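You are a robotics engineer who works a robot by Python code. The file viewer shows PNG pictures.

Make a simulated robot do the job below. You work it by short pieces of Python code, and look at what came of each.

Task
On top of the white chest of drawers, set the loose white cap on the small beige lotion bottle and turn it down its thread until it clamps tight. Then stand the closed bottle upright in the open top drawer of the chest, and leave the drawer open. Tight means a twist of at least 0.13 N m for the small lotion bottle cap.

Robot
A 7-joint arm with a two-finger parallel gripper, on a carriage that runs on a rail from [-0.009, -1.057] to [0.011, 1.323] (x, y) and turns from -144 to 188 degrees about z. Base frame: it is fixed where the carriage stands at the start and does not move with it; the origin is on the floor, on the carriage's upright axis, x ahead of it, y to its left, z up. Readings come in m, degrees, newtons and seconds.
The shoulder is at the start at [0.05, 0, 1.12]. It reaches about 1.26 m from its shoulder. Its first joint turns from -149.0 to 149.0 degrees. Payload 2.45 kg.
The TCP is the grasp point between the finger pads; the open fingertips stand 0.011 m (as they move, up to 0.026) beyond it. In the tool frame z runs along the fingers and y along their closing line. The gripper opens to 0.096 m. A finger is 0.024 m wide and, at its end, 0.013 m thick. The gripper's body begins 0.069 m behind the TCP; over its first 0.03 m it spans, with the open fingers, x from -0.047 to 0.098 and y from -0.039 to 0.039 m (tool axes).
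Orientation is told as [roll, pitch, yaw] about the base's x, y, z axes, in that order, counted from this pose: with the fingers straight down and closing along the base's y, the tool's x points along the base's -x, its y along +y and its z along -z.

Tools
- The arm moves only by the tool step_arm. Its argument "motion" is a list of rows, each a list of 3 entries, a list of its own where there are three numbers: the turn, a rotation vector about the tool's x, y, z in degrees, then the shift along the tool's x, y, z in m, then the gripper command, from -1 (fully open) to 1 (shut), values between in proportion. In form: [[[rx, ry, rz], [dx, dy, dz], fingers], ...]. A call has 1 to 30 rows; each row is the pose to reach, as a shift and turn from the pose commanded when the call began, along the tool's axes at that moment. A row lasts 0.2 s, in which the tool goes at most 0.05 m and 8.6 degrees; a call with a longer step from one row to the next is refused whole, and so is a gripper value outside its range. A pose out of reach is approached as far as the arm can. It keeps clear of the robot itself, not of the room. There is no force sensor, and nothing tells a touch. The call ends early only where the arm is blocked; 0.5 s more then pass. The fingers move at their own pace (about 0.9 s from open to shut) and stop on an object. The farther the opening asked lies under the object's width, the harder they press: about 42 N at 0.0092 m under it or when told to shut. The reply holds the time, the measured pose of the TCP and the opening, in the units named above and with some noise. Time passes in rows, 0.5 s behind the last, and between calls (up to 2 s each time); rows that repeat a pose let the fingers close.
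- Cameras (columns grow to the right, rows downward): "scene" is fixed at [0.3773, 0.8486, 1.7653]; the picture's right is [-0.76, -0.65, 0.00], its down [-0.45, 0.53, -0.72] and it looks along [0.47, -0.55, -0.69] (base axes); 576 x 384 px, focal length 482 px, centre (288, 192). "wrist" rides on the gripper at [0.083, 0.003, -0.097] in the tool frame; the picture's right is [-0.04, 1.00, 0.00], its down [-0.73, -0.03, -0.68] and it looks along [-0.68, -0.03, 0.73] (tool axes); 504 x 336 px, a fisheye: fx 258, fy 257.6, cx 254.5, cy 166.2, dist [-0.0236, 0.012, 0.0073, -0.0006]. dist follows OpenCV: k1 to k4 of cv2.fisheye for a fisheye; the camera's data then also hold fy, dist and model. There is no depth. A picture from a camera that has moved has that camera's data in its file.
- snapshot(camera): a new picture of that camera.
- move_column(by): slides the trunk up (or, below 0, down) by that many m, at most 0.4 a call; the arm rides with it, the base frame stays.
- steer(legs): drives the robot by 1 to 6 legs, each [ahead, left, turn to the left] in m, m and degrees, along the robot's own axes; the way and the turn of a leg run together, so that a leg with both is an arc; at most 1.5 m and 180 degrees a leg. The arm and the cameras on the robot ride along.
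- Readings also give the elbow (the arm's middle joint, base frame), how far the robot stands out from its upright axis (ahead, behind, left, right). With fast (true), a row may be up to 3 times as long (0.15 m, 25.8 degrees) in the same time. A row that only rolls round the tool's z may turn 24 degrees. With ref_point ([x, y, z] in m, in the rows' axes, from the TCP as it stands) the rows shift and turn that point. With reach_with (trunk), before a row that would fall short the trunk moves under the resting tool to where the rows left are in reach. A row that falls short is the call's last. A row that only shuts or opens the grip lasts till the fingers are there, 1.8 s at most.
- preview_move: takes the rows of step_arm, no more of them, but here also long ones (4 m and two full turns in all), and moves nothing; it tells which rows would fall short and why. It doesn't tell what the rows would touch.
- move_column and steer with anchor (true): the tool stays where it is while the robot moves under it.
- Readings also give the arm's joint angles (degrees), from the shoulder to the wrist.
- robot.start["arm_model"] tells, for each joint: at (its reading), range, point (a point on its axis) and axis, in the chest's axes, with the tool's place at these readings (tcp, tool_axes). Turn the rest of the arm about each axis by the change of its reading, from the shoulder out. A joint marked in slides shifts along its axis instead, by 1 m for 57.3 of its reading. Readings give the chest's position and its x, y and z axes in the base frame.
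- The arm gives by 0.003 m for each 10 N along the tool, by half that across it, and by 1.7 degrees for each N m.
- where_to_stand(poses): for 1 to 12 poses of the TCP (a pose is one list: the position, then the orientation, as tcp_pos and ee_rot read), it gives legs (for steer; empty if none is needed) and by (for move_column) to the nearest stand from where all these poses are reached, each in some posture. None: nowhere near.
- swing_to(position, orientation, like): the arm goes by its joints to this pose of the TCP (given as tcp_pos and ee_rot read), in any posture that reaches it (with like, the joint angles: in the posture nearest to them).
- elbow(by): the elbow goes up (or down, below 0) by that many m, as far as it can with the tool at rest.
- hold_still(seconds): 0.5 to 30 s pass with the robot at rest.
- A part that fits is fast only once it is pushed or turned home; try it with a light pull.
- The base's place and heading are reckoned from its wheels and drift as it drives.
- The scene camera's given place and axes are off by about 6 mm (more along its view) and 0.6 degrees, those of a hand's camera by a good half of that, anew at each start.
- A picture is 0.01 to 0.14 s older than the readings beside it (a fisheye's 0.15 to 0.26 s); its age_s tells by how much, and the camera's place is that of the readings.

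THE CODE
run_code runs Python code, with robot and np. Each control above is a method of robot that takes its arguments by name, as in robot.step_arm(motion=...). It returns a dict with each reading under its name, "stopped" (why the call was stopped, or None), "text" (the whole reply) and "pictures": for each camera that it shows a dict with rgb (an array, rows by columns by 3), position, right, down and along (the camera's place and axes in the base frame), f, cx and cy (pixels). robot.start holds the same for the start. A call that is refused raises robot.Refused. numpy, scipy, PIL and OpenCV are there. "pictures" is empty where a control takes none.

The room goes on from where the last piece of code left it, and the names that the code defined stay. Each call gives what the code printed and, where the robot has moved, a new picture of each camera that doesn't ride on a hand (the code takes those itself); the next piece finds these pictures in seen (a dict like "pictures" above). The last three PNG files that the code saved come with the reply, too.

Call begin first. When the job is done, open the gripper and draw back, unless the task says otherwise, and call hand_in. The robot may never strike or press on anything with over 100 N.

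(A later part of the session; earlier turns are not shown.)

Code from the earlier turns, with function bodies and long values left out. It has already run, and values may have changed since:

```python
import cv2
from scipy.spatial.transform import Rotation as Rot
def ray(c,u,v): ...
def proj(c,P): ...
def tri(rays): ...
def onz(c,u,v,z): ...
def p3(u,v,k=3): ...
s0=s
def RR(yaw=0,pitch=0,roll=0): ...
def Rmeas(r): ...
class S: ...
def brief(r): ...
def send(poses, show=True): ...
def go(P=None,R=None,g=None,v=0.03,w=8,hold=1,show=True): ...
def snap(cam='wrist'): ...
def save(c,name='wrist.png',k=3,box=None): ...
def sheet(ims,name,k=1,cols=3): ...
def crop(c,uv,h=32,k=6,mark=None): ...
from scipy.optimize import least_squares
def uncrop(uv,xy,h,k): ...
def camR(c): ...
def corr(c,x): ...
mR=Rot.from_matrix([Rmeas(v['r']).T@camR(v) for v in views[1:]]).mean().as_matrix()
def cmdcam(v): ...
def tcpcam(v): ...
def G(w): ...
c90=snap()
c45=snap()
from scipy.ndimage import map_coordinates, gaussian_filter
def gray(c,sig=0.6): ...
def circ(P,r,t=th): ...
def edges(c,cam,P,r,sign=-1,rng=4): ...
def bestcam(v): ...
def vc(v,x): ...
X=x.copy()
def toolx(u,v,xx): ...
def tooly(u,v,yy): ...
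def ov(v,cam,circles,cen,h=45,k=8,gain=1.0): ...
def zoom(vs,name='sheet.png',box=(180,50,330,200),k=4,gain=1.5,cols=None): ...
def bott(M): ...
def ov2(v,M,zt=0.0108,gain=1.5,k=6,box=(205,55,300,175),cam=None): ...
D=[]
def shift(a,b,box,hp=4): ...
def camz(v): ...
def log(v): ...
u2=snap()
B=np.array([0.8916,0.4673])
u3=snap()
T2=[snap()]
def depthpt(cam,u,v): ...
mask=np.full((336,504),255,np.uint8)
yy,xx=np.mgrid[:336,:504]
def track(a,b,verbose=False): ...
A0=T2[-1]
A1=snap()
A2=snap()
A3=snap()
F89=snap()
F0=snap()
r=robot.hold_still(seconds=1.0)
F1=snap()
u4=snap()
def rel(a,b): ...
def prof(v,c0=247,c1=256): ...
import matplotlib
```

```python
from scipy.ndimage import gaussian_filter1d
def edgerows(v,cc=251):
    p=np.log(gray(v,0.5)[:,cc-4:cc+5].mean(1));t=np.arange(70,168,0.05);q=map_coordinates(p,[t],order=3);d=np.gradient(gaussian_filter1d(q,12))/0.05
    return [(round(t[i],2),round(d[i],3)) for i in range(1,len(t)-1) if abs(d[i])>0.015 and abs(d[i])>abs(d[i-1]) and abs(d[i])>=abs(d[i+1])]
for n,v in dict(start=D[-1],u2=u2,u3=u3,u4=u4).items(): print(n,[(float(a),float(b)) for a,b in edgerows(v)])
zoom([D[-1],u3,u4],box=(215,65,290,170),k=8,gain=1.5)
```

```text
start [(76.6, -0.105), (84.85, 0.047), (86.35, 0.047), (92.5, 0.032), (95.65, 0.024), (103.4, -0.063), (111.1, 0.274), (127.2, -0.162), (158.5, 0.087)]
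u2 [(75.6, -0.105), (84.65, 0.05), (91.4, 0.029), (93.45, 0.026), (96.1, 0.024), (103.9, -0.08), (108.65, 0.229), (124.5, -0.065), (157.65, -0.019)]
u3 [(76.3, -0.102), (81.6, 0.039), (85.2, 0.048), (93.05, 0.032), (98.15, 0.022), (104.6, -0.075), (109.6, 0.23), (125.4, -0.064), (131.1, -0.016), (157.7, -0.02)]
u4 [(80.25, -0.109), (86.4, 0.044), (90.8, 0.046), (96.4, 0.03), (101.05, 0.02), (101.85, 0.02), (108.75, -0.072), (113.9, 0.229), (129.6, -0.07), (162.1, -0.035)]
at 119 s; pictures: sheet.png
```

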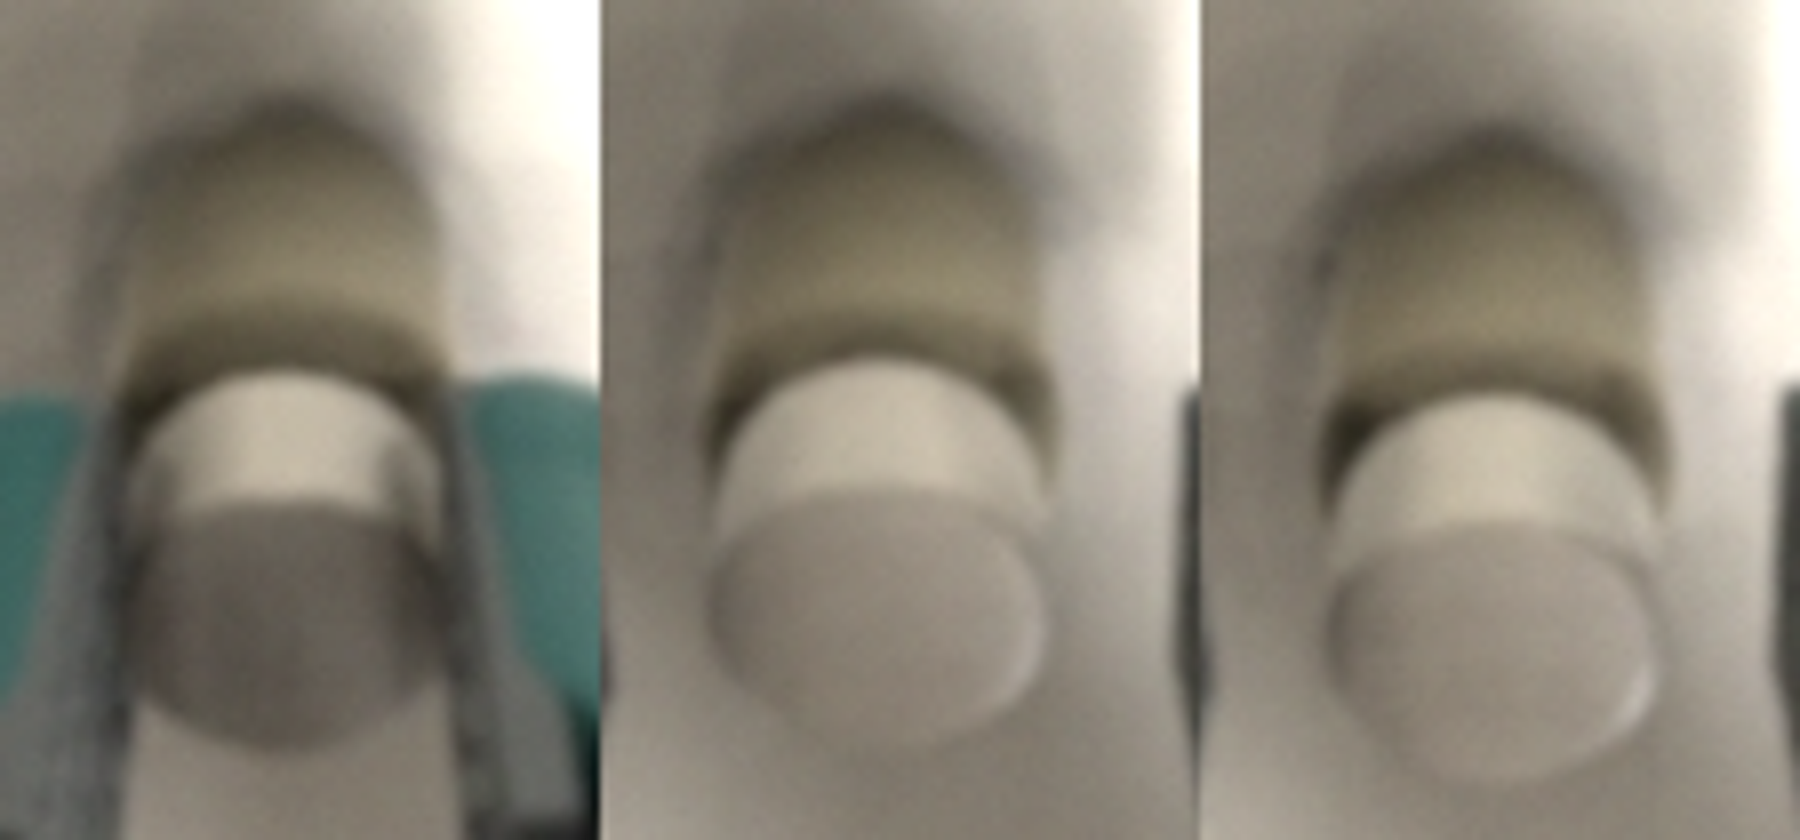

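```python
B=np.array([0.8904,0.4674])
V=[]
for yaw in (164,119,74):
    go([*B,1.0148],RR(yaw),hold=1,show=False);S.last=robot.hold_still(seconds=0.6);brief(S.last);V.append(snap())
sheet([ov2(v,np.array([0,0,0.]),zt=0.0108,gain=1.4) for v in V],'sheet.png')
```

```text
t 119.6 tcp [0.8911, 0.4678, 1.0136] rot [0.2, 0.1, 163.9] w 0.0401 q [-4.0, 97.5, 11.0, 11.0, -0.2, -97.4, -160.1] chestz 1.1191 | cmd [0.8904 0.4674 1.0148]  
t 122.0 tcp [0.8911, 0.468, 1.0145] rot [0.0, 0.2, 119.3] w 0.0401 q [-4.0, 97.6, 11.1, 11.1, -0.2, -97.6, -115.3] chestz 1.1191 | cmd [0.8904 0.4674 1.0148]  
t 124.3 tcp [0.8899, 0.468, 1.0158] rot [0.0, 0.2, 74.2] w 0.0401 q [-4.0, 97.6, 11.1, 11.1, -0.1, -97.7, -70.3] chestz 1.1191 | cmd [0.8904 0.4674 1.0148]
at 124 s; pictures: scene, sheet.png
```

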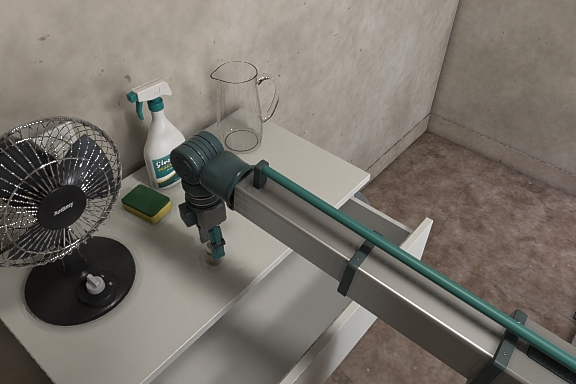

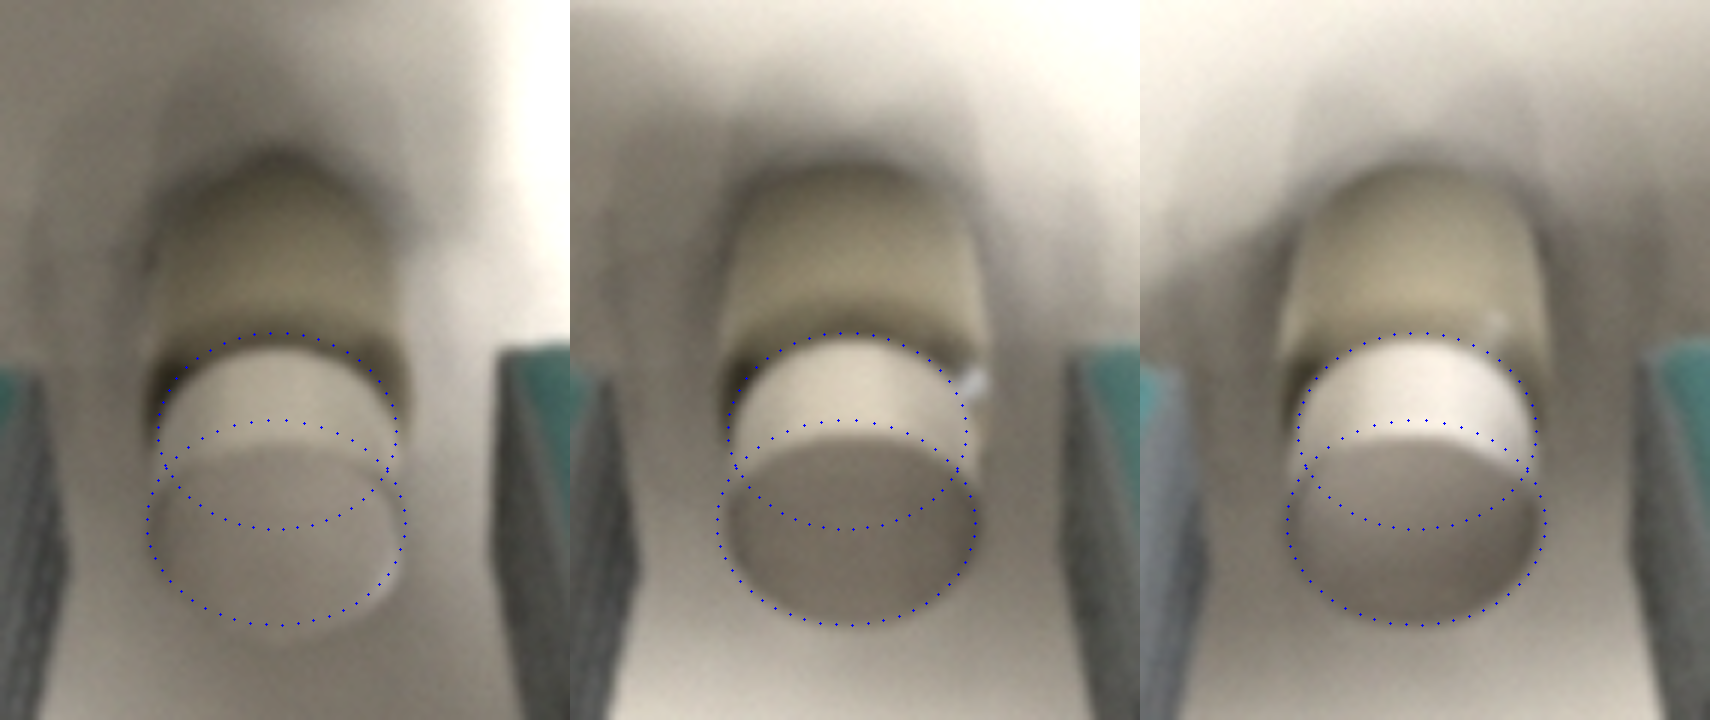

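```python
def yawerr(v):
    Rt=camR(v)@mR.T;return Rot.from_matrix(Rt@v['cmdR'].T).as_rotvec(degrees=True)[2]
def seq(z,steps):
    out=[]
    for yaw,w in steps:
        go([*B,z],RR(yaw),w=w,hold=0,show=False);a=snap()
        S.last=robot.hold_still(seconds=0.5);b=snap()
        S.last=robot.hold_still(seconds=1.0);c=snap()
        out.append((a,b,c));print(yaw,w,'t',a['r']['clock'],'yawerr',[round(float(yawerr(v)),3) for v in (a,b,c)],'tcp',c['r']['tcp_pos'],c['r']['ee_rot'],c['r']['grip_width'],'age',a['age_s'],a['r']['stopped'])
    return out
steps=[(64,1.0001),(62,0.2001),(52,1.0001),(50,0.2001)]
go(g=G(0.032),hold=1,show=False)
FB=seq(1.0148,steps)
go(R=RR(80),hold=0,show=False);go(R=RR(74),hold=2,show=False)
for wd in (0.024,0.020): go(g=G(wd),hold=1,show=False)
go(g=1.0,hold=2);ref=snap()
go([*B,1.004],v=0.002,hold=3);p0=snap();log(p0)
LB=seq(1.004,steps);log(LB[-1][-1])
for f,l in zip(FB,LB):
    print('loaded minus free:',[track(a,b) for a,b in zip(f,l)])
zoom([ref,p0,LB[-1][-1]],box=(205,55,300,175),k=5,gain=1.3)
```

```text
64 1.0001 t 127.4 yawerr [0.252, 0.207, 0.215] tcp [0.8898, 0.4677, 1.014] [0.0, 0.2, 64.1] 0.032 age 0.201 None
62 0.2001 t 131.0 yawerr [0.172, 0.113, 0.115] tcp [0.8902, 0.4684, 1.0148] [0.0, 0.2, 62.2] 0.032 age 0.193 None
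52 1.0001 t 134.9 yawerr [0.326, 0.266, 0.284] tcp [0.8908, 0.47, 1.0145] [0.0, 0.2, 52.1] 0.032 age 0.201 None
50 0.2001 t 138.7 yawerr [0.301, 0.319, 0.323] tcp [0.8908, 0.4677, 1.0134] [0.0, 0.1, 50.2] 0.032 age 0.192 None
t 145.0 tcp [0.8913, 0.468, 1.0149] rot [0.1, 0.3, 74.3] w 0.022 q [-4.0, 97.6, 11.1, 11.1, -0.2, -97.7, -70.4] chestz 1.1191 | cmd [0.8904 0.4674 1.0148]  
t 146.9 tcp [0.8908, 0.4681, 1.0141] rot [-0.4, 0.0, 74.2] w 0.022 q [-4.0, 97.4, 11.1, 11.1, -0.2, -97.2, -70.4] chestz 1.1202 | cmd [0.8904 0.4674 1.004 ]  
   cam [0.8906 0.4687 1.0145] roterr [-0.12 -0.25  0.21] bottle [-0.11  0.13] cap [-0.02  0.03]
64 1.0001 t 149.4 yawerr [0.136, 0.046, 0.004] tcp [0.8903, 0.4685, 1.0142] [-0.4, 0.1, 64.0] 0.022 age 0.185 None
62 0.2001 t 153.2 yawerr [0.265, 0.165, 0.124] tcp [0.8905, 0.4684, 1.0142] [-0.2, -0.1, 62.2] 0.022 age 0.176 None
52 1.0001 t 157.3 yawerr [0.317, 0.164, 0.115] tcp [0.8897, 0.4686, 1.015] [-0.4, -0.2, 52.1] 0.022 age 0.2 None
50 0.2001 t 161.2 yawerr [0.214, 0.075, 0.041] tcp [0.8893, 0.4687, 1.0149] [-0.2, -0.2, 49.9] 0.022 age 0.192 None
   cam [0.8886 0.4679 1.0144] roterr [-0.1  -0.14  0.04] bottle [-0.28  0.45] cap [-0.29  0.18]
loaded minus free: [(array([-0.026, -0.025, -0.343,  0.023, -0.476, -0.326]), 0.11), (array([-0.045,  0.014, -0.275, -0.013, -0.483, -0.056]), 0.1), (array([-0.049,  0.142, -0.288,  0.002, -0.483, -0.125]), 0.1)]
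loaded minus free: [(array([-0.633, -0.675, -0.428,  0.086, -0.46 , -0.101]), 0.11), (array([-0.445, -0.44 , -0.369,  0.135, -0.457,  0.032]), 0.1), (array([-0.277, -0.501, -0.356,  0.143, -0.461, -0.037]), 0.1)]
loaded minus free: [(array([-0.034, -0.954, -0.337, -0.113, -0.252, -0.491]), 0.08), (array([-0.309, -0.711, -0.211, -0.099, -0.416, -0.118]), 0.1), (array([-0.297, -0.603, -0.259, -0.075, -0.423, -0.207]), 0.1)]
loaded minus free: [(array([-0.266, -0.081,  0.288, -0.059, -0.577,  0.084]), 0.08), (array([-1.056,  0.33 ,  0.179,  0.163, -0.448, -0.193]), 0.11), (array([-1.12 ,  0.252,  0.052,  0.162, -0.359, -0.264]), 0.11)]
at 163 s; pictures: scene, sheet.png
```

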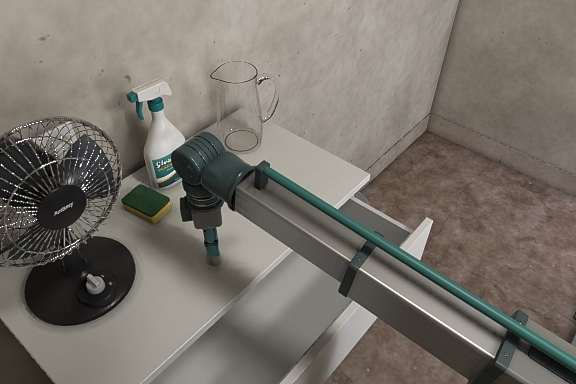

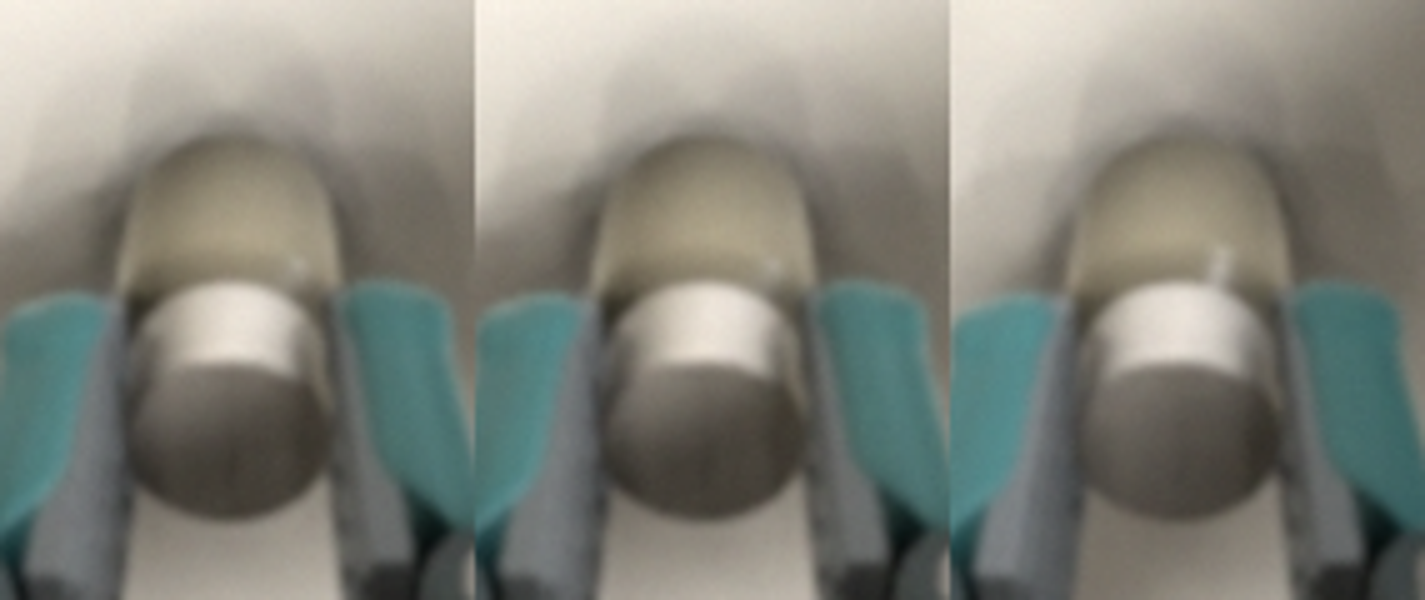

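```python
def seq2(z,steps,hold=1):
    out=[]
    for yaw,w in steps:
        t0=S.last['clock']
        go([*B,z],RR(yaw),w=w,hold=hold,show=False);a=snap()
        S.last=robot.hold_still(seconds=0.5);b=snap()
        S.last=robot.hold_still(seconds=1.0);c=snap()
        out.append((a,b,c));print(yaw,w,'dt',round(a['r']['clock']-t0,2),'yawerr',[round(float(yawerr(v)),3) for v in (a,b,c)],'q7',[v['r']['joint angles'][6] for v in (a,b,c)],'tcp',c['r']['tcp_pos'],c['r']['ee_rot'],'age',a['age_s'],a['r']['stopped'],'img b->c',track(b,c)[0][5])
    return out
steps2=[(34,4.001),(18,4.001),(-6,8.001),(-30,8.001)]
L2=seq2(1.004,steps2);log(L2[-1][-1])
zoom([ref]+[l[-1] for l in L2],box=(205,55,300,175),k=4,gain=1.3)
```

```text
34 4.001 dt 1.4 yawerr [0.295, -0.029, -0.09] q7 [-30.4, -30.2, -30.1] tcp [0.8901, 0.4684, 1.0151] [-0.2, -0.2, 34.0] age 0.185 None img b->c -0.103
18 4.001 dt 1.3 yawerr [0.442, 0.197, 0.128] q7 [-14.6, -14.3, -14.3] tcp [0.8902, 0.469, 1.0151] [0.0, -0.3, 18.2] age 0.179 None img b->c -0.098
-6 8.001 dt 1.2 yawerr [0.464, 0.296, 0.236] q7 [9.4, 9.6, 9.6] tcp [0.89, 0.4687, 1.015] [0.1, -0.2, -6.0] age 0.19 None img b->c -0.098
-30 8.001 dt 1.1 yawerr [0.587, 0.386, 0.323] q7 [33.4, 33.6, 33.6] tcp [0.8892, 0.469, 1.014] [0.1, -0.2, -29.7] age 0.184 None img b->c -0.096
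   cam [0.8891 0.47   1.0143] roterr [-0.03 -0.36  0.32] bottle [0.37 1.13] cap [ 0.47 -0.22]
at 174 s; pictures: scene, sheet.png
```

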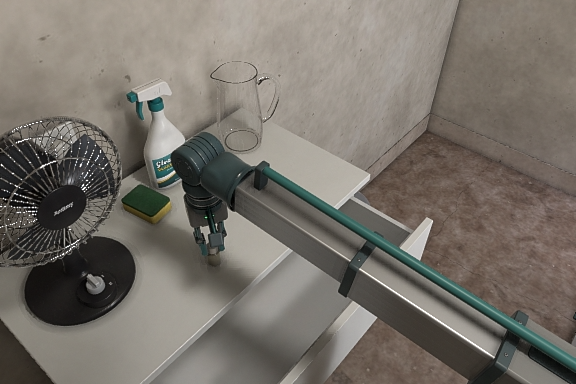

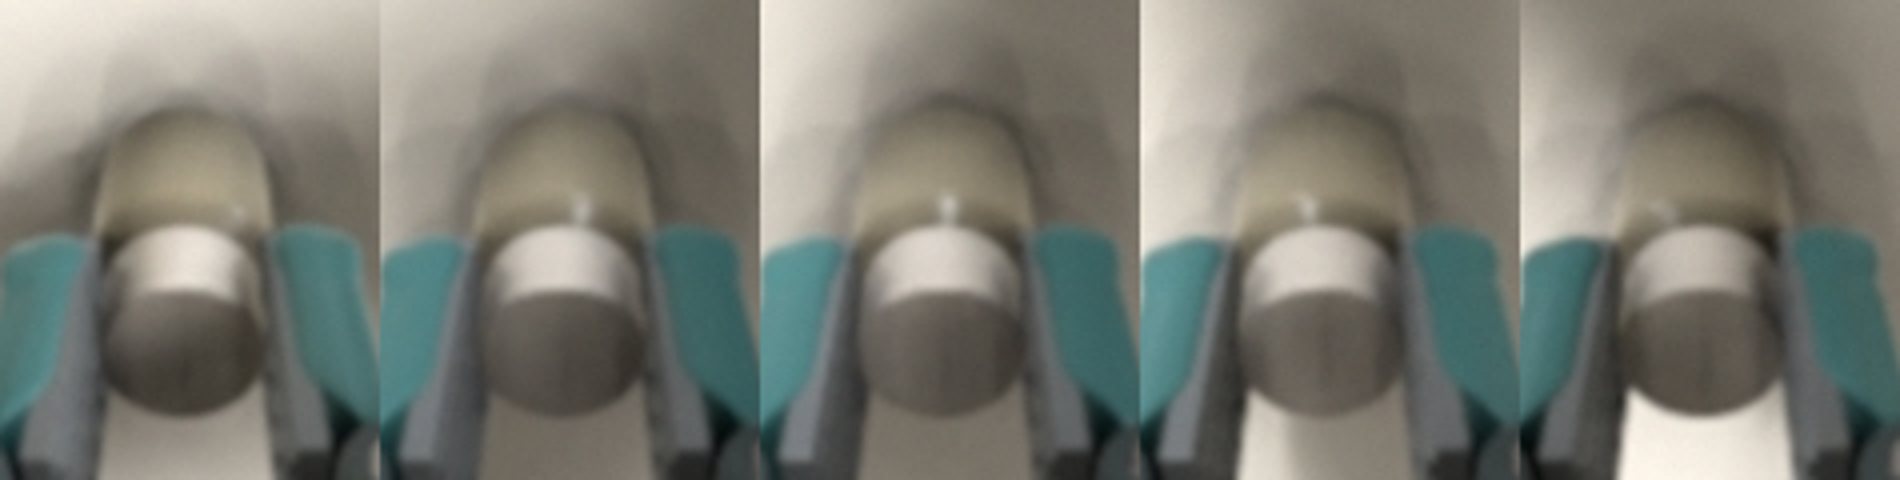

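```python
go([*B,1.001],v=0.0015,hold=2);log(snap())
steps3=[(-54,8.001),(-78,8.001)]
L3=seq2(1.001,steps3);log(L3[-1][-1])
go([*B,1.0146],v=0.003,hold=3);e0=snap()
go(g=G(0.026),hold=1,show=False);go(g=G(0.038),hold=2)
go(R=RR(-20),hold=0,show=False);go(R=RR(-30),hold=2,show=False)
print('free');F3=seq2(1.0146,steps3)
for f,l in zip(F3,L3): print('loaded minus free at rest',track(f[2],l[2]))
zoom([L3[0][-1],L3[1][-1],e0,F3[-1][-1]],box=(205,55,300,175),k=4,gain=1.3)
```

```text
t 174.7 tcp [0.8892, 0.4689, 1.0139] rot [0.1, -0.2, -29.7] w 0.022 q [-4.0, 97.4, 11.1, 11.1, 0.1, -97.1, 33.6] chestz 1.1198 | cmd [0.8904 0.4674 1.001 ]  
   cam [0.8891 0.4698 1.0142] roterr [ 0.06 -0.4   0.33] bottle [0.57 1.23] cap [ 0.48 -0.21]
-54 8.001 dt 1.3 yawerr [0.388, 0.152, 0.157] q7 [57.5, 57.7, 57.8] tcp [0.8893, 0.469, 1.0139] [0.4, -0.2, -53.8] age 0.192 None img b->c -0.131
-78 8.001 dt 1.2 yawerr [0.489, 0.287, 0.215] q7 [81.3, 81.5, 81.6] tcp [0.8893, 0.4692, 1.0148] [0.4, 0.0, -77.8] age 0.169 None img b->c -0.115
   cam [0.8911 0.4676 1.0143] roterr [ 0.15 -0.32  0.22] bottle [0.04 0.4 ] cap [ 0.21 -0.47]
t 181.8 tcp [0.8915, 0.4689, 1.0144] rot [-0.1, 0.0, -77.7] w 0.022 q [-3.9, 97.6, 11.1, 11.1, -0.1, -97.6, 81.6] chestz 1.1197 | cmd [0.8904 0.4674 1.0146]  
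t 184.4 tcp [0.8915, 0.4691, 1.0143] rot [-0.1, 0.0, -77.7] w 0.038 q [-4.0, 97.6, 11.1, 11.1, -0.1, -97.6, 81.6] chestz 1.1197 | cmd [0.8904 0.4674 1.0146]  
free
-54 8.001 dt 1.1 yawerr [-0.056, -0.005, 0.025] q7 [58.0, 57.9, 57.9] tcp [0.8905, 0.4686, 1.0127] [0.0, -0.1, -54.0] age 0.18 None img b->c 0.052
-78 8.001 dt 1.1 yawerr [-0.071, -0.059, -0.032] q7 [82.0, 82.0, 81.9] tcp [0.8904, 0.4686, 1.0127] [-0.1, -0.2, -78.1] age 0.174 None img b->c 0.05
loaded minus free at rest (array([-0.822,  1.006,  0.351,  0.036, -0.452,  0.012]), 0.17)
loaded minus free at rest (array([-0.738,  0.244,  0.286, -0.014, -0.358,  0.063]), 0.28)
at 193 s; pictures: scene, sheet.png
```

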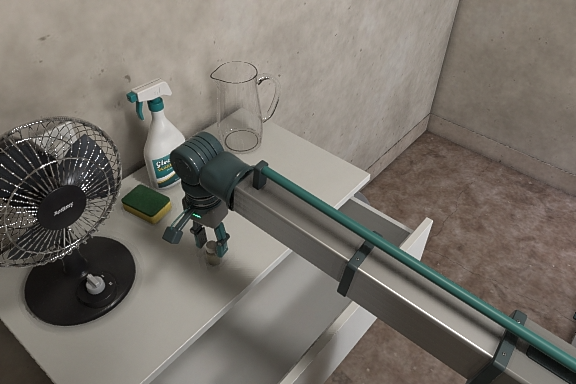

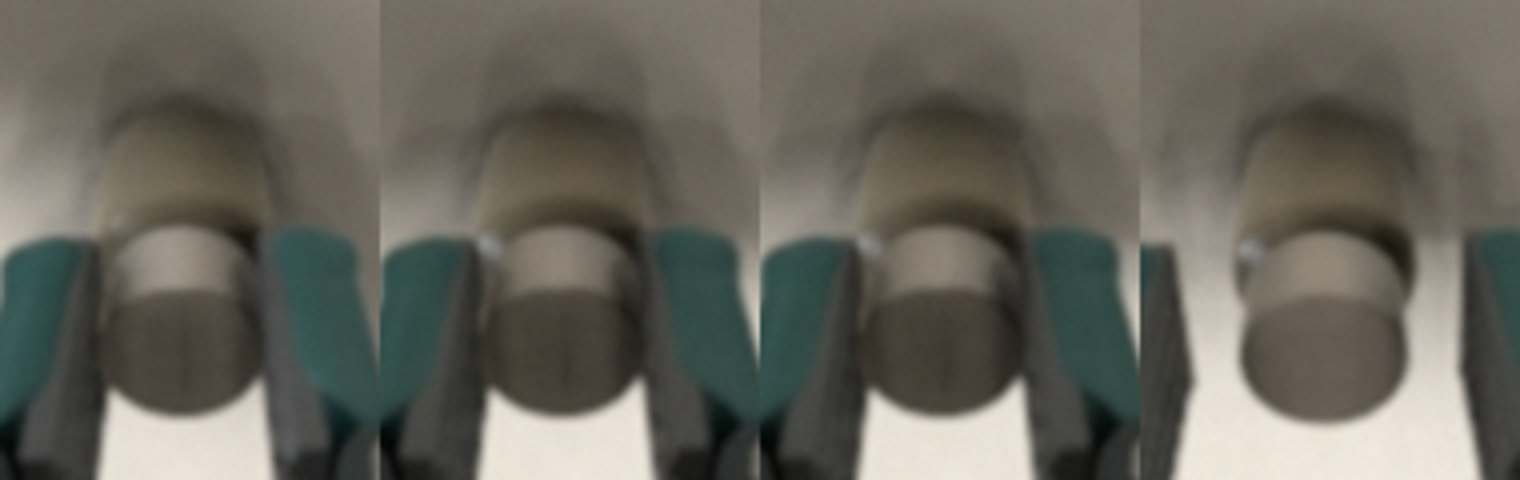

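```python
go([*B,1.07],v=0.015,hold=0,show=False)
go([0.80,0.46,1.09],RR(90),hold=1,show=False);S.last=robot.hold_still(seconds=0.6);d0=snap()
go([0.715,0.50,1.07],hold=1,show=False);S.last=robot.hold_still(seconds=0.6);d1=snap()
go([0.715,0.44,1.00],hold=1);S.last=robot.hold_still(seconds=0.6);d2=snap()
save(d0,'d0.png');save(d1,'d1.png');save(d2,'d2.png')
```

```text
t 202.5 tcp [0.7151, 0.4419, 1.0005] rot [0.0, -0.2, 90.2] w 0.038 q [-2.6, 98.4, 6.0, 6.0, 0.2, -98.3, -87.6] chestz 1.1197 | cmd [0.715 0.44  1.   ]
at 203 s; pictures: scene, d0.png, d1.png, d2.png
```

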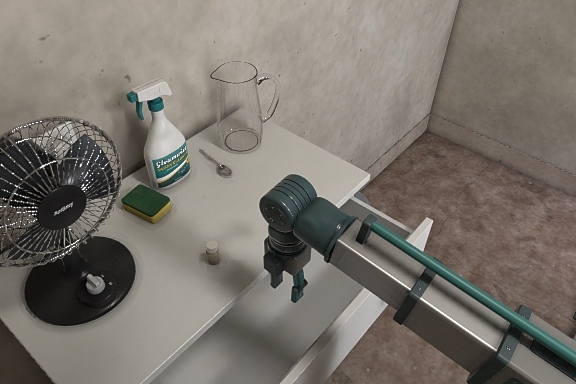

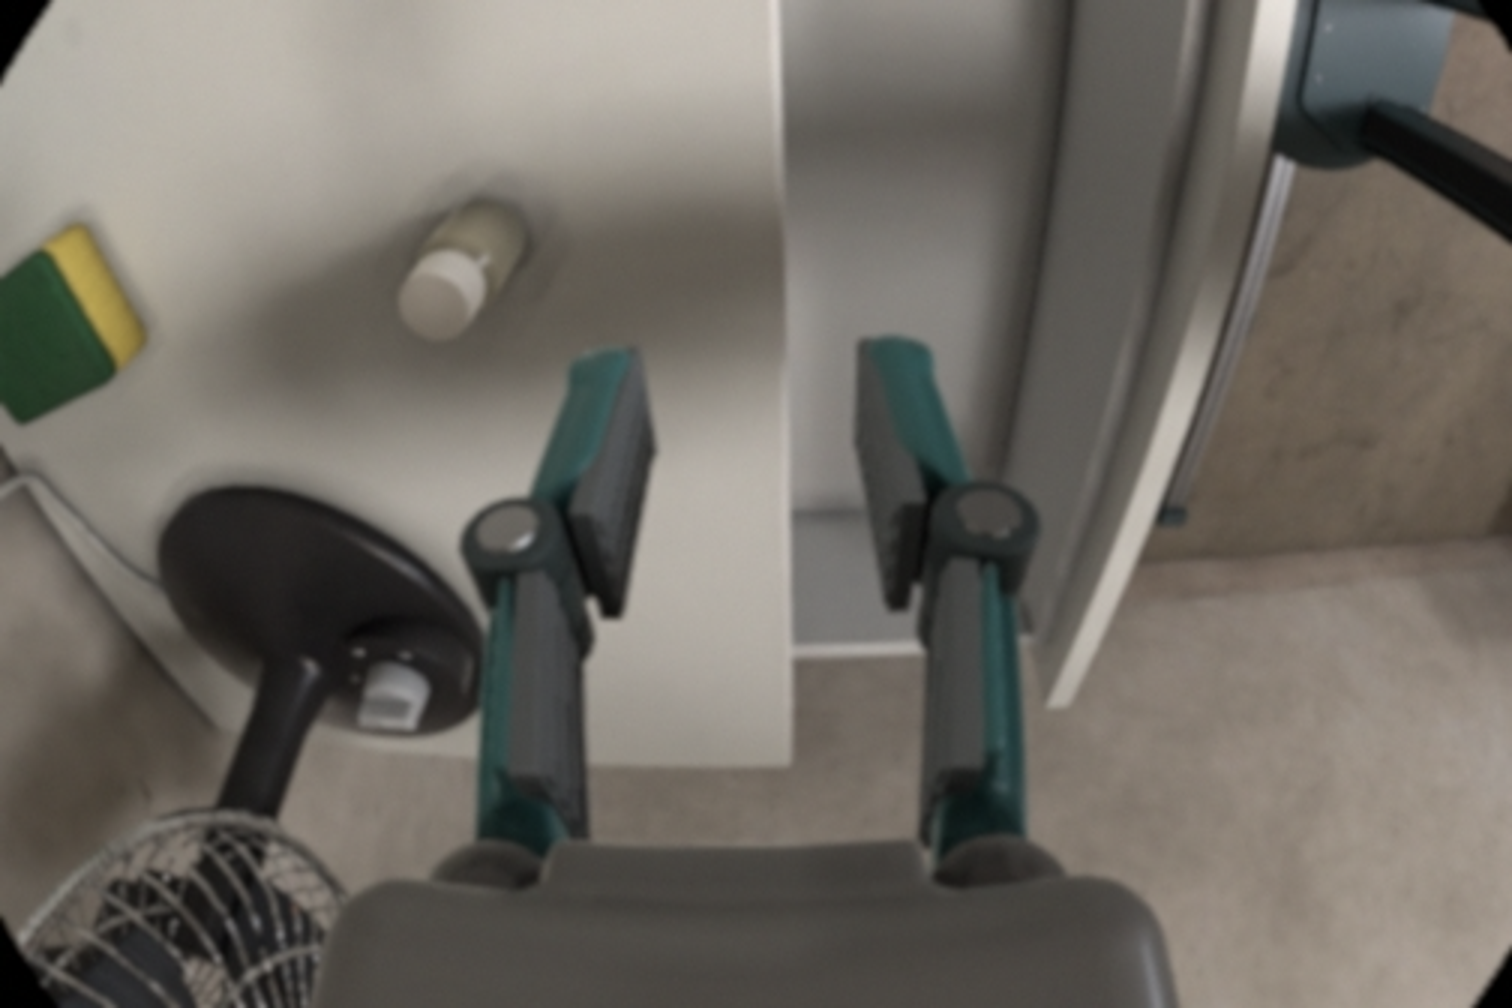

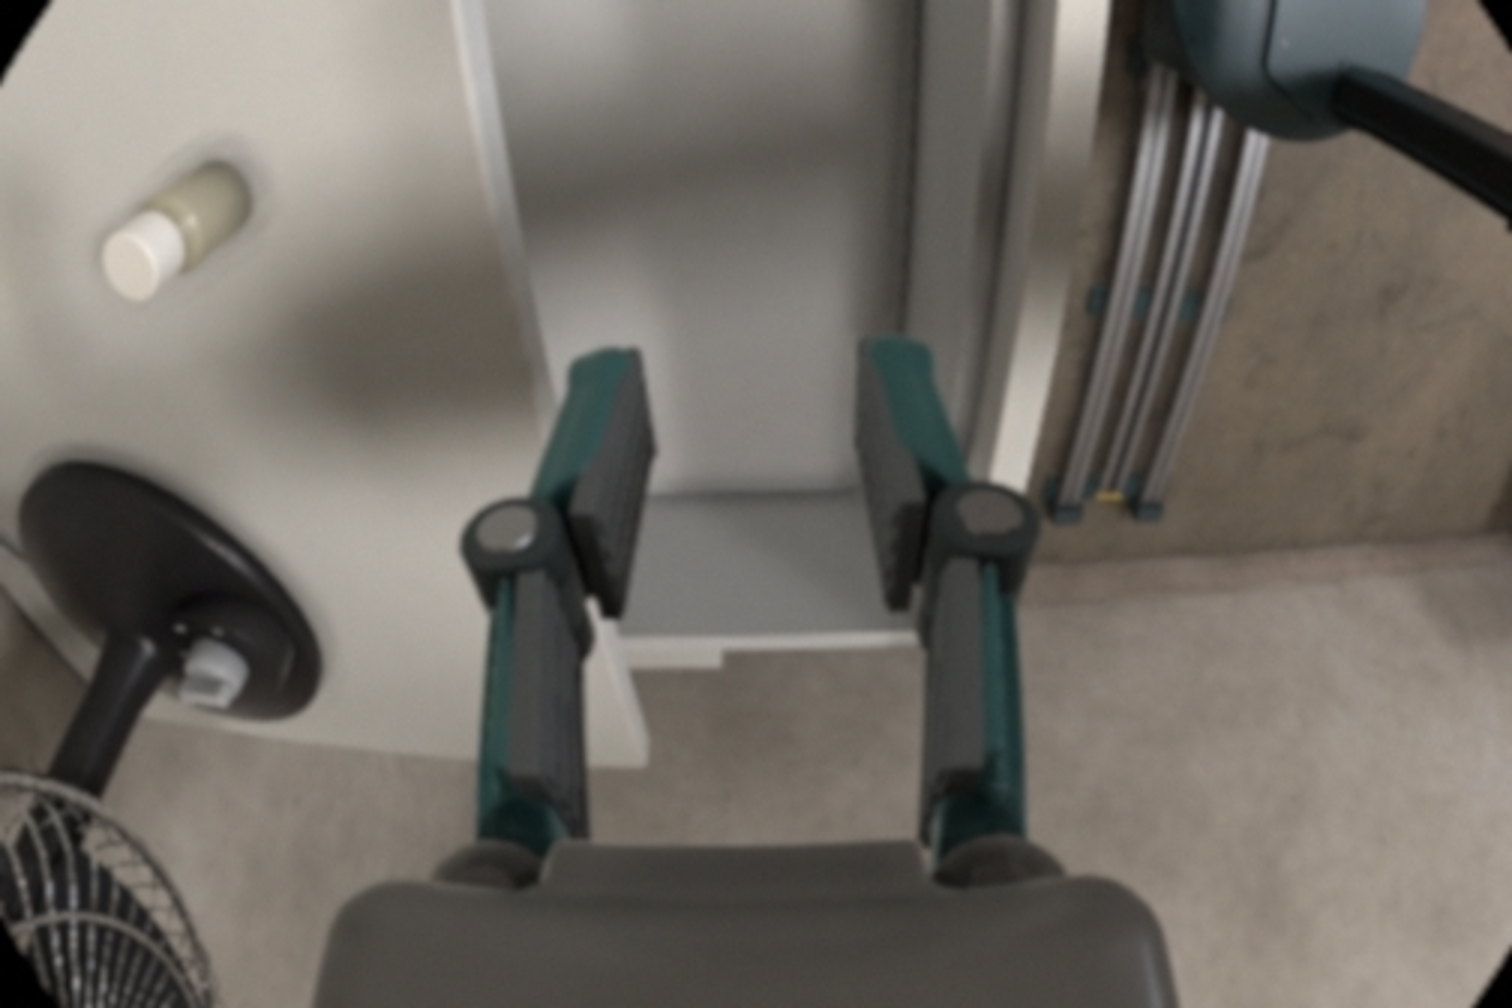

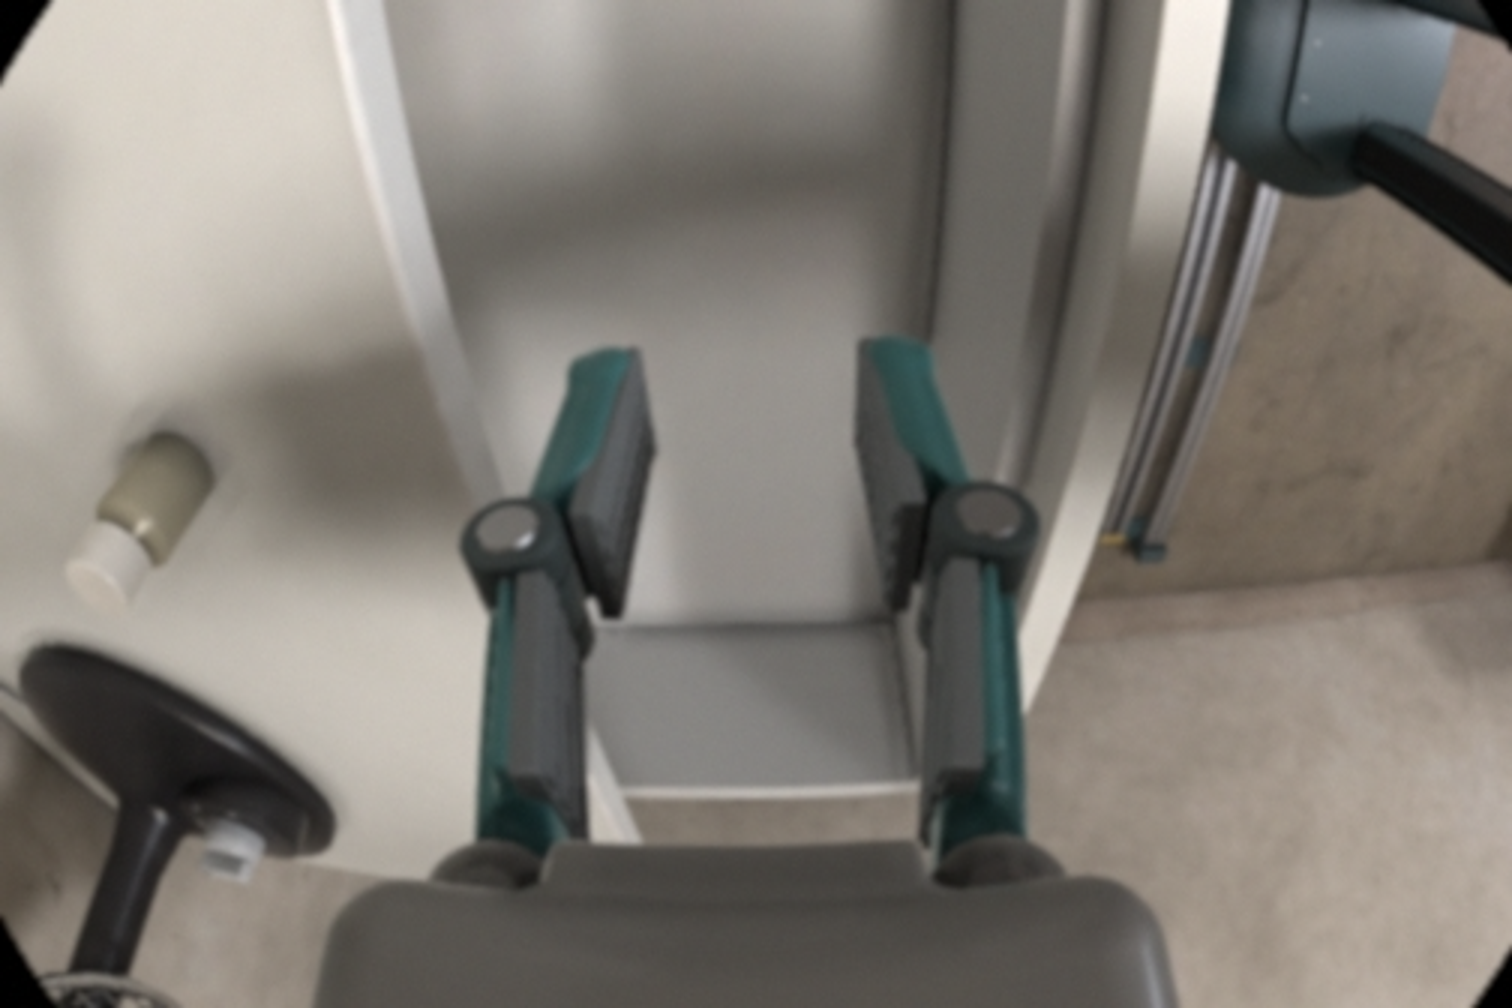

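```python
def cc_(v): return corr(bestcam(v),X)
print('floor corner',tri([ray(cc_(d2),*p3(890,622)),ray(cc_(A3),*p3(1255,483)),ray(cc_(c90),*p3(767,320,2)),ray(cc_(c45),*p3(1915-1008,103,2))]))
print('inner top corner',tri([ray(cc_(d2),*p3(913,783)),ray(cc_(A3),*p3(1335,620)),ray(cc_(d0),*p3(1026,636))]))
print('front top',tri([ray(cc_(d0),*p3(1047,708)),ray(cc_(A3),*p3(1362,690))]))
print('top corner',tri([ray(cc_(d0),*p3(790,765)),ray(cc_(A3),*p3(1115,817)),ray(cc_(d1),*p3(632,766))]))
def linefit(obs):
    # line parallel to y: find x,z
    A=[];b=[]
    for v,u_,v_ in obs:
        o,d=ray(cc_(v),*p3(u_,v_));n=np.array([d[2],-d[0]]);n/=np.linalg.norm(n);A.append(n);b.append(n@o[[0,2]])
    A=np.array(A);b=np.array(b);x=np.linalg.lstsq(A,b,rcond=None)[0];return x,(A@x-b).round(4)
print('floor/front line',linefit([(d0,1052,150),(d1,912,150),(d2,946,150),(A3,1276,150)]))
print('top front edge',linefit([(d0,775,100),(d1,468,100),(d2,350,100),(A3,1143,100)]))
print('front panel inner top',linefit([(d0,1236,150),(d1,1048,150),(d2,1143,150)]))
print('cap top',tri([ray(cc_(d0),*p3(434,308)),ray(cc_(d1),*p3(130,269)),ray(cc_(d2),*p3(96,586))]))
```

```text
floor corner (array([0.6448, 0.7605, 0.7853]), [0.002391268833537843, 0.003397923998470035, 0.003922420864221926, 0.003980904788916209])
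inner top corner (array([0.639 , 0.7759, 0.8962]), [0.0006296822120476653, 0.0007459992614708998, 0.0010648527337387618])
front top (array([0.6237, 0.8118, 0.9309]), [0.0008510218562909148, 0.0008510218562909233])
top corner (array([0.7986, 0.8062, 0.9634]), [0.002017407823755322, 0.001684064024295218, 0.0015149002997484973])
floor/front line (array([0.6337, 0.7637]), array([-0.0001,  0.0012, -0.0012,  0.0002]))
top front edge (array([0.7938, 0.9519]), array([-0.0001,  0.0007, -0.0006, -0.0001]))
front panel inner top (array([0.621 , 0.9295]), array([-0.0005, -0.0005,  0.001 ]))
cap top (array([0.8931, 0.4695, 1.0024]), [0.0009733353043339332, 0.000682385275013589, 0.0013488587128652931])
at 203 s; pictures: none, as the robot has not moved
```

```python
p=onz(s0,*p3(1230,700),0.896);o,d=ray(s0,*p3(1165,772));print('scene floor est',p,o+d*(p[1]-o[1])/d[1])
go([0.715,0.46,1.07],hold=0,show=False)
go([*B,1.07],hold=1,show=False)
go([*B,1.03],v=0.015,hold=1,show=False);go([*B,1.0146],v=0.005,hold=3);g0=snap()
for wd in (0.030,0.024,0.020): go(g=G(wd),hold=1,show=False)
go(g=1.0,hold=2);g1=snap()
go([*B,1.0206],v=0.002,hold=2);S.last=robot.hold_still(seconds=1);g2=snap()
print('bottle vs hand',shift(g1,g2,(236,92,268,108)),'cap',shift(g1,g2,(234,120,268,165)))
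zoom([g0,g1,g2],box=(205,55,300,175),k=5,gain=1.3)
```

```text
scene floor est [0.6481 0.0819 0.896 ] [0.6875 0.0819 0.7723]
t 208.6 tcp [0.8897, 0.4693, 1.0145] rot [-0.1, -0.1, 90.1] w 0.038 q [-4.0, 97.5, 11.0, 11.0, 0.1, -97.4, -86.2] chestz 1.1197 | cmd [0.8904 0.4674 1.0146]  
t 212.4 tcp [0.8897, 0.4693, 1.0145] rot [-0.1, -0.1, 90.1] w 0.0225 q [-3.9, 97.5, 11.0, 11.0, 0.1, -97.4, -86.2] chestz 1.1197 | cmd [0.8904 0.4674 1.0146]  
t 213.7 tcp [0.8906, 0.4682, 1.0186] rot [-0.1, -0.1, 90.1] w 0.0225 q [-3.9, 97.9, 11.1, 11.1, 0.1, -97.8, -86.2] chestz 1.1197 | cmd [0.8904 0.4674 1.0206]  
bottle vs hand [-0.4453 -0.133 ] cap [-0.0248 -0.0498]
at 215 s; pictures: scene, sheet.png
```

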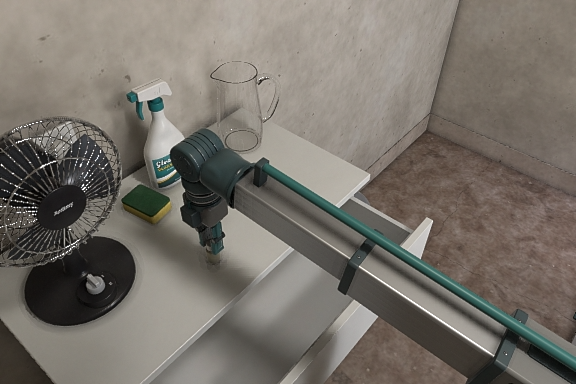

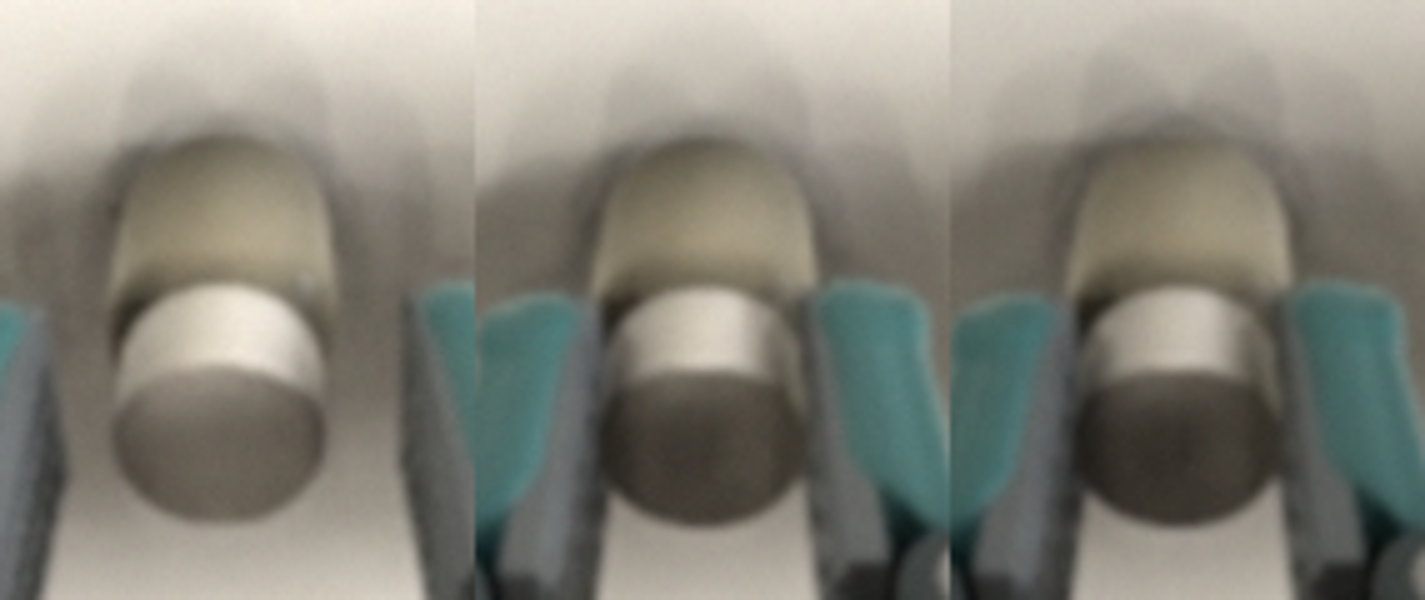

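```python
go([*B,1.05],v=0.01,hold=0,show=False)
go([0.714,0.43,1.05],v=0.02,hold=1);k0=snap()
go([0.714,0.43,0.92],v=0.02,hold=2);k1=snap();sk=snap('scene')
save(k1);save(sk,'crop.png',k=5,box=(200,170,420,384))
```

```text
t 218.4 tcp [0.7131, 0.4303, 1.0513] rot [-0.1, -0.2, 90.0] w 0.0225 q [-1.7, 102.6, 6.2, 6.2, 0.1, -102.4, -88.4] chestz 1.1197 | cmd [0.714 0.43  1.05 ]  
t 220.4 tcp [0.7141, 0.4291, 0.9212] rot [-0.1, -0.2, 90.0] w 0.0225 q [-1.7, 91.5, 5.7, 5.7, 0.1, -91.3, -88.5] chestz 1.1197 | cmd [0.714 0.43  0.92 ]
at 220 s; pictures: scene, wrist.png, crop.png
```

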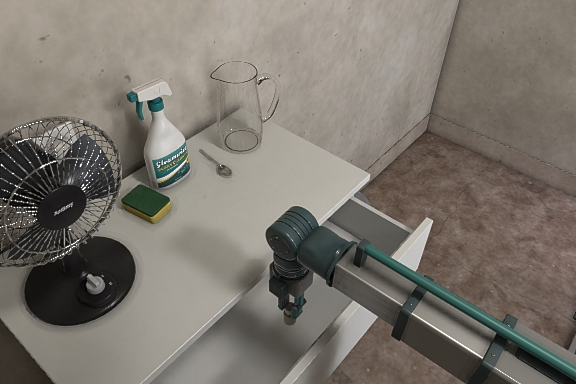

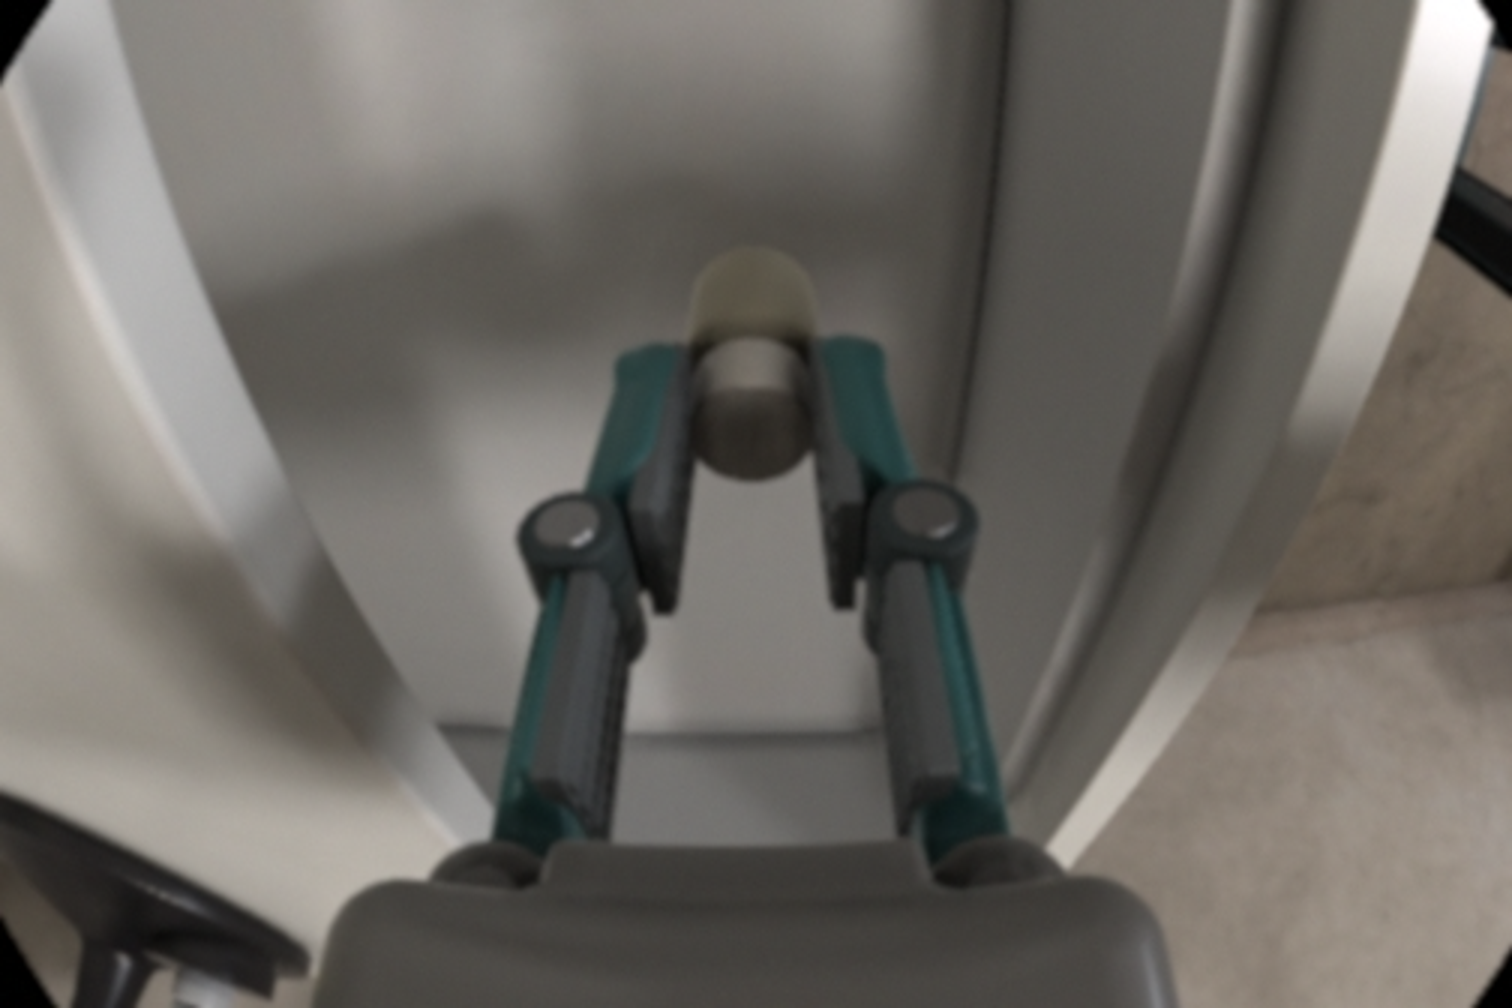

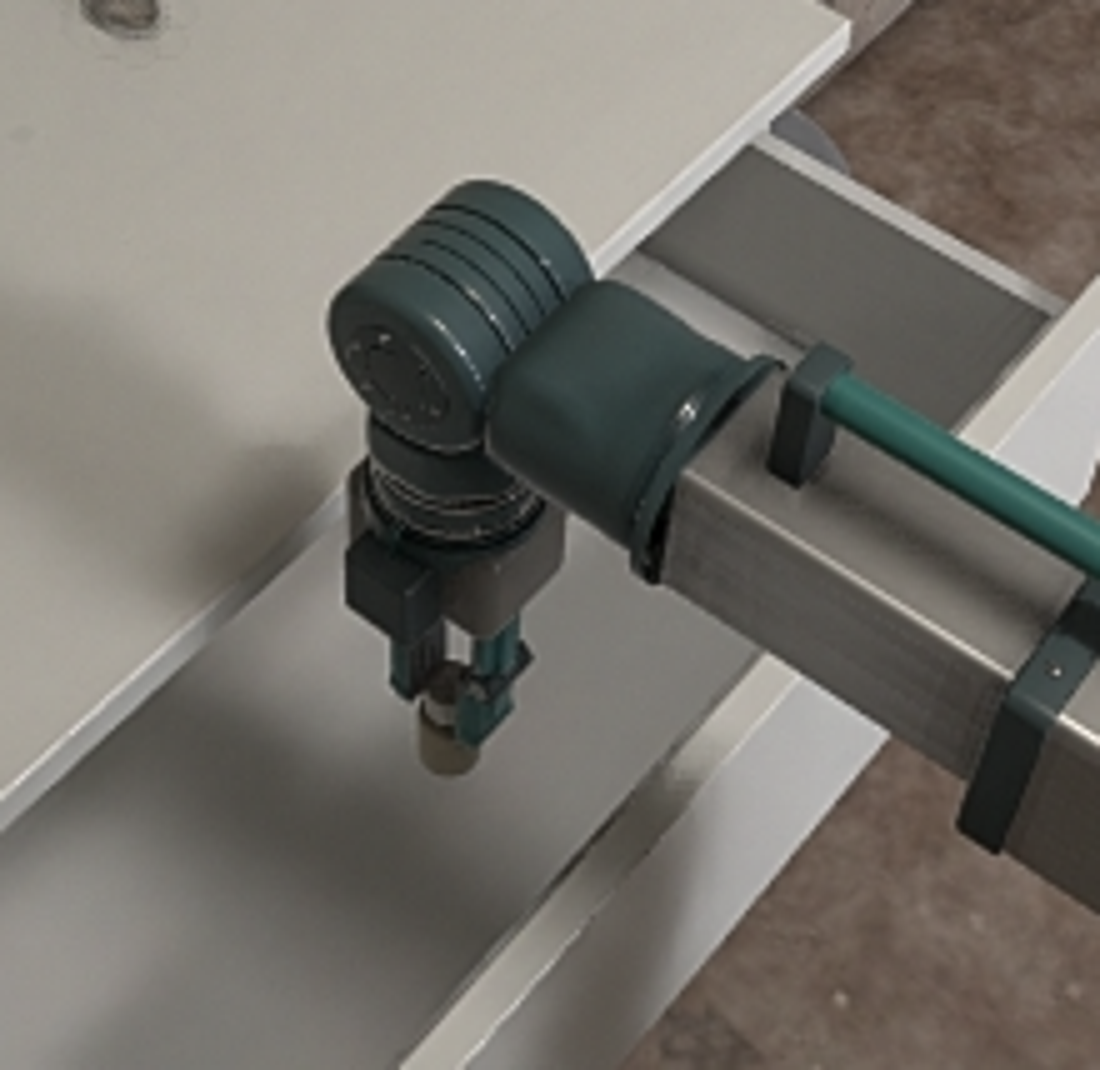

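```python
print('floor/front line',linefit([(d0,1052,150),(d1,912,150),(d2,946,150),(A3,1276,150),(k1,997,150)]))
go([0.714,0.43,0.865],v=0.01,hold=3);k2=snap();sk=snap('scene')
save(k2);save(sk,'crop.png',k=5,box=(200,170,420,384))
```

```text
floor/front line (array([0.6332, 0.7633]), array([ 0.0002,  0.0016, -0.0008,  0.0004, -0.0013]))
t 222.3 tcp [0.7139, 0.4294, 0.8643] rot [0.0, -0.2, 90.0] w 0.0225 q [-1.6, 86.7, 5.8, 5.8, 0.1, -86.5, -88.5] chestz 1.1197 | cmd [0.714 0.43  0.865]
at 222 s; pictures: scene, wrist.png, crop.png
```

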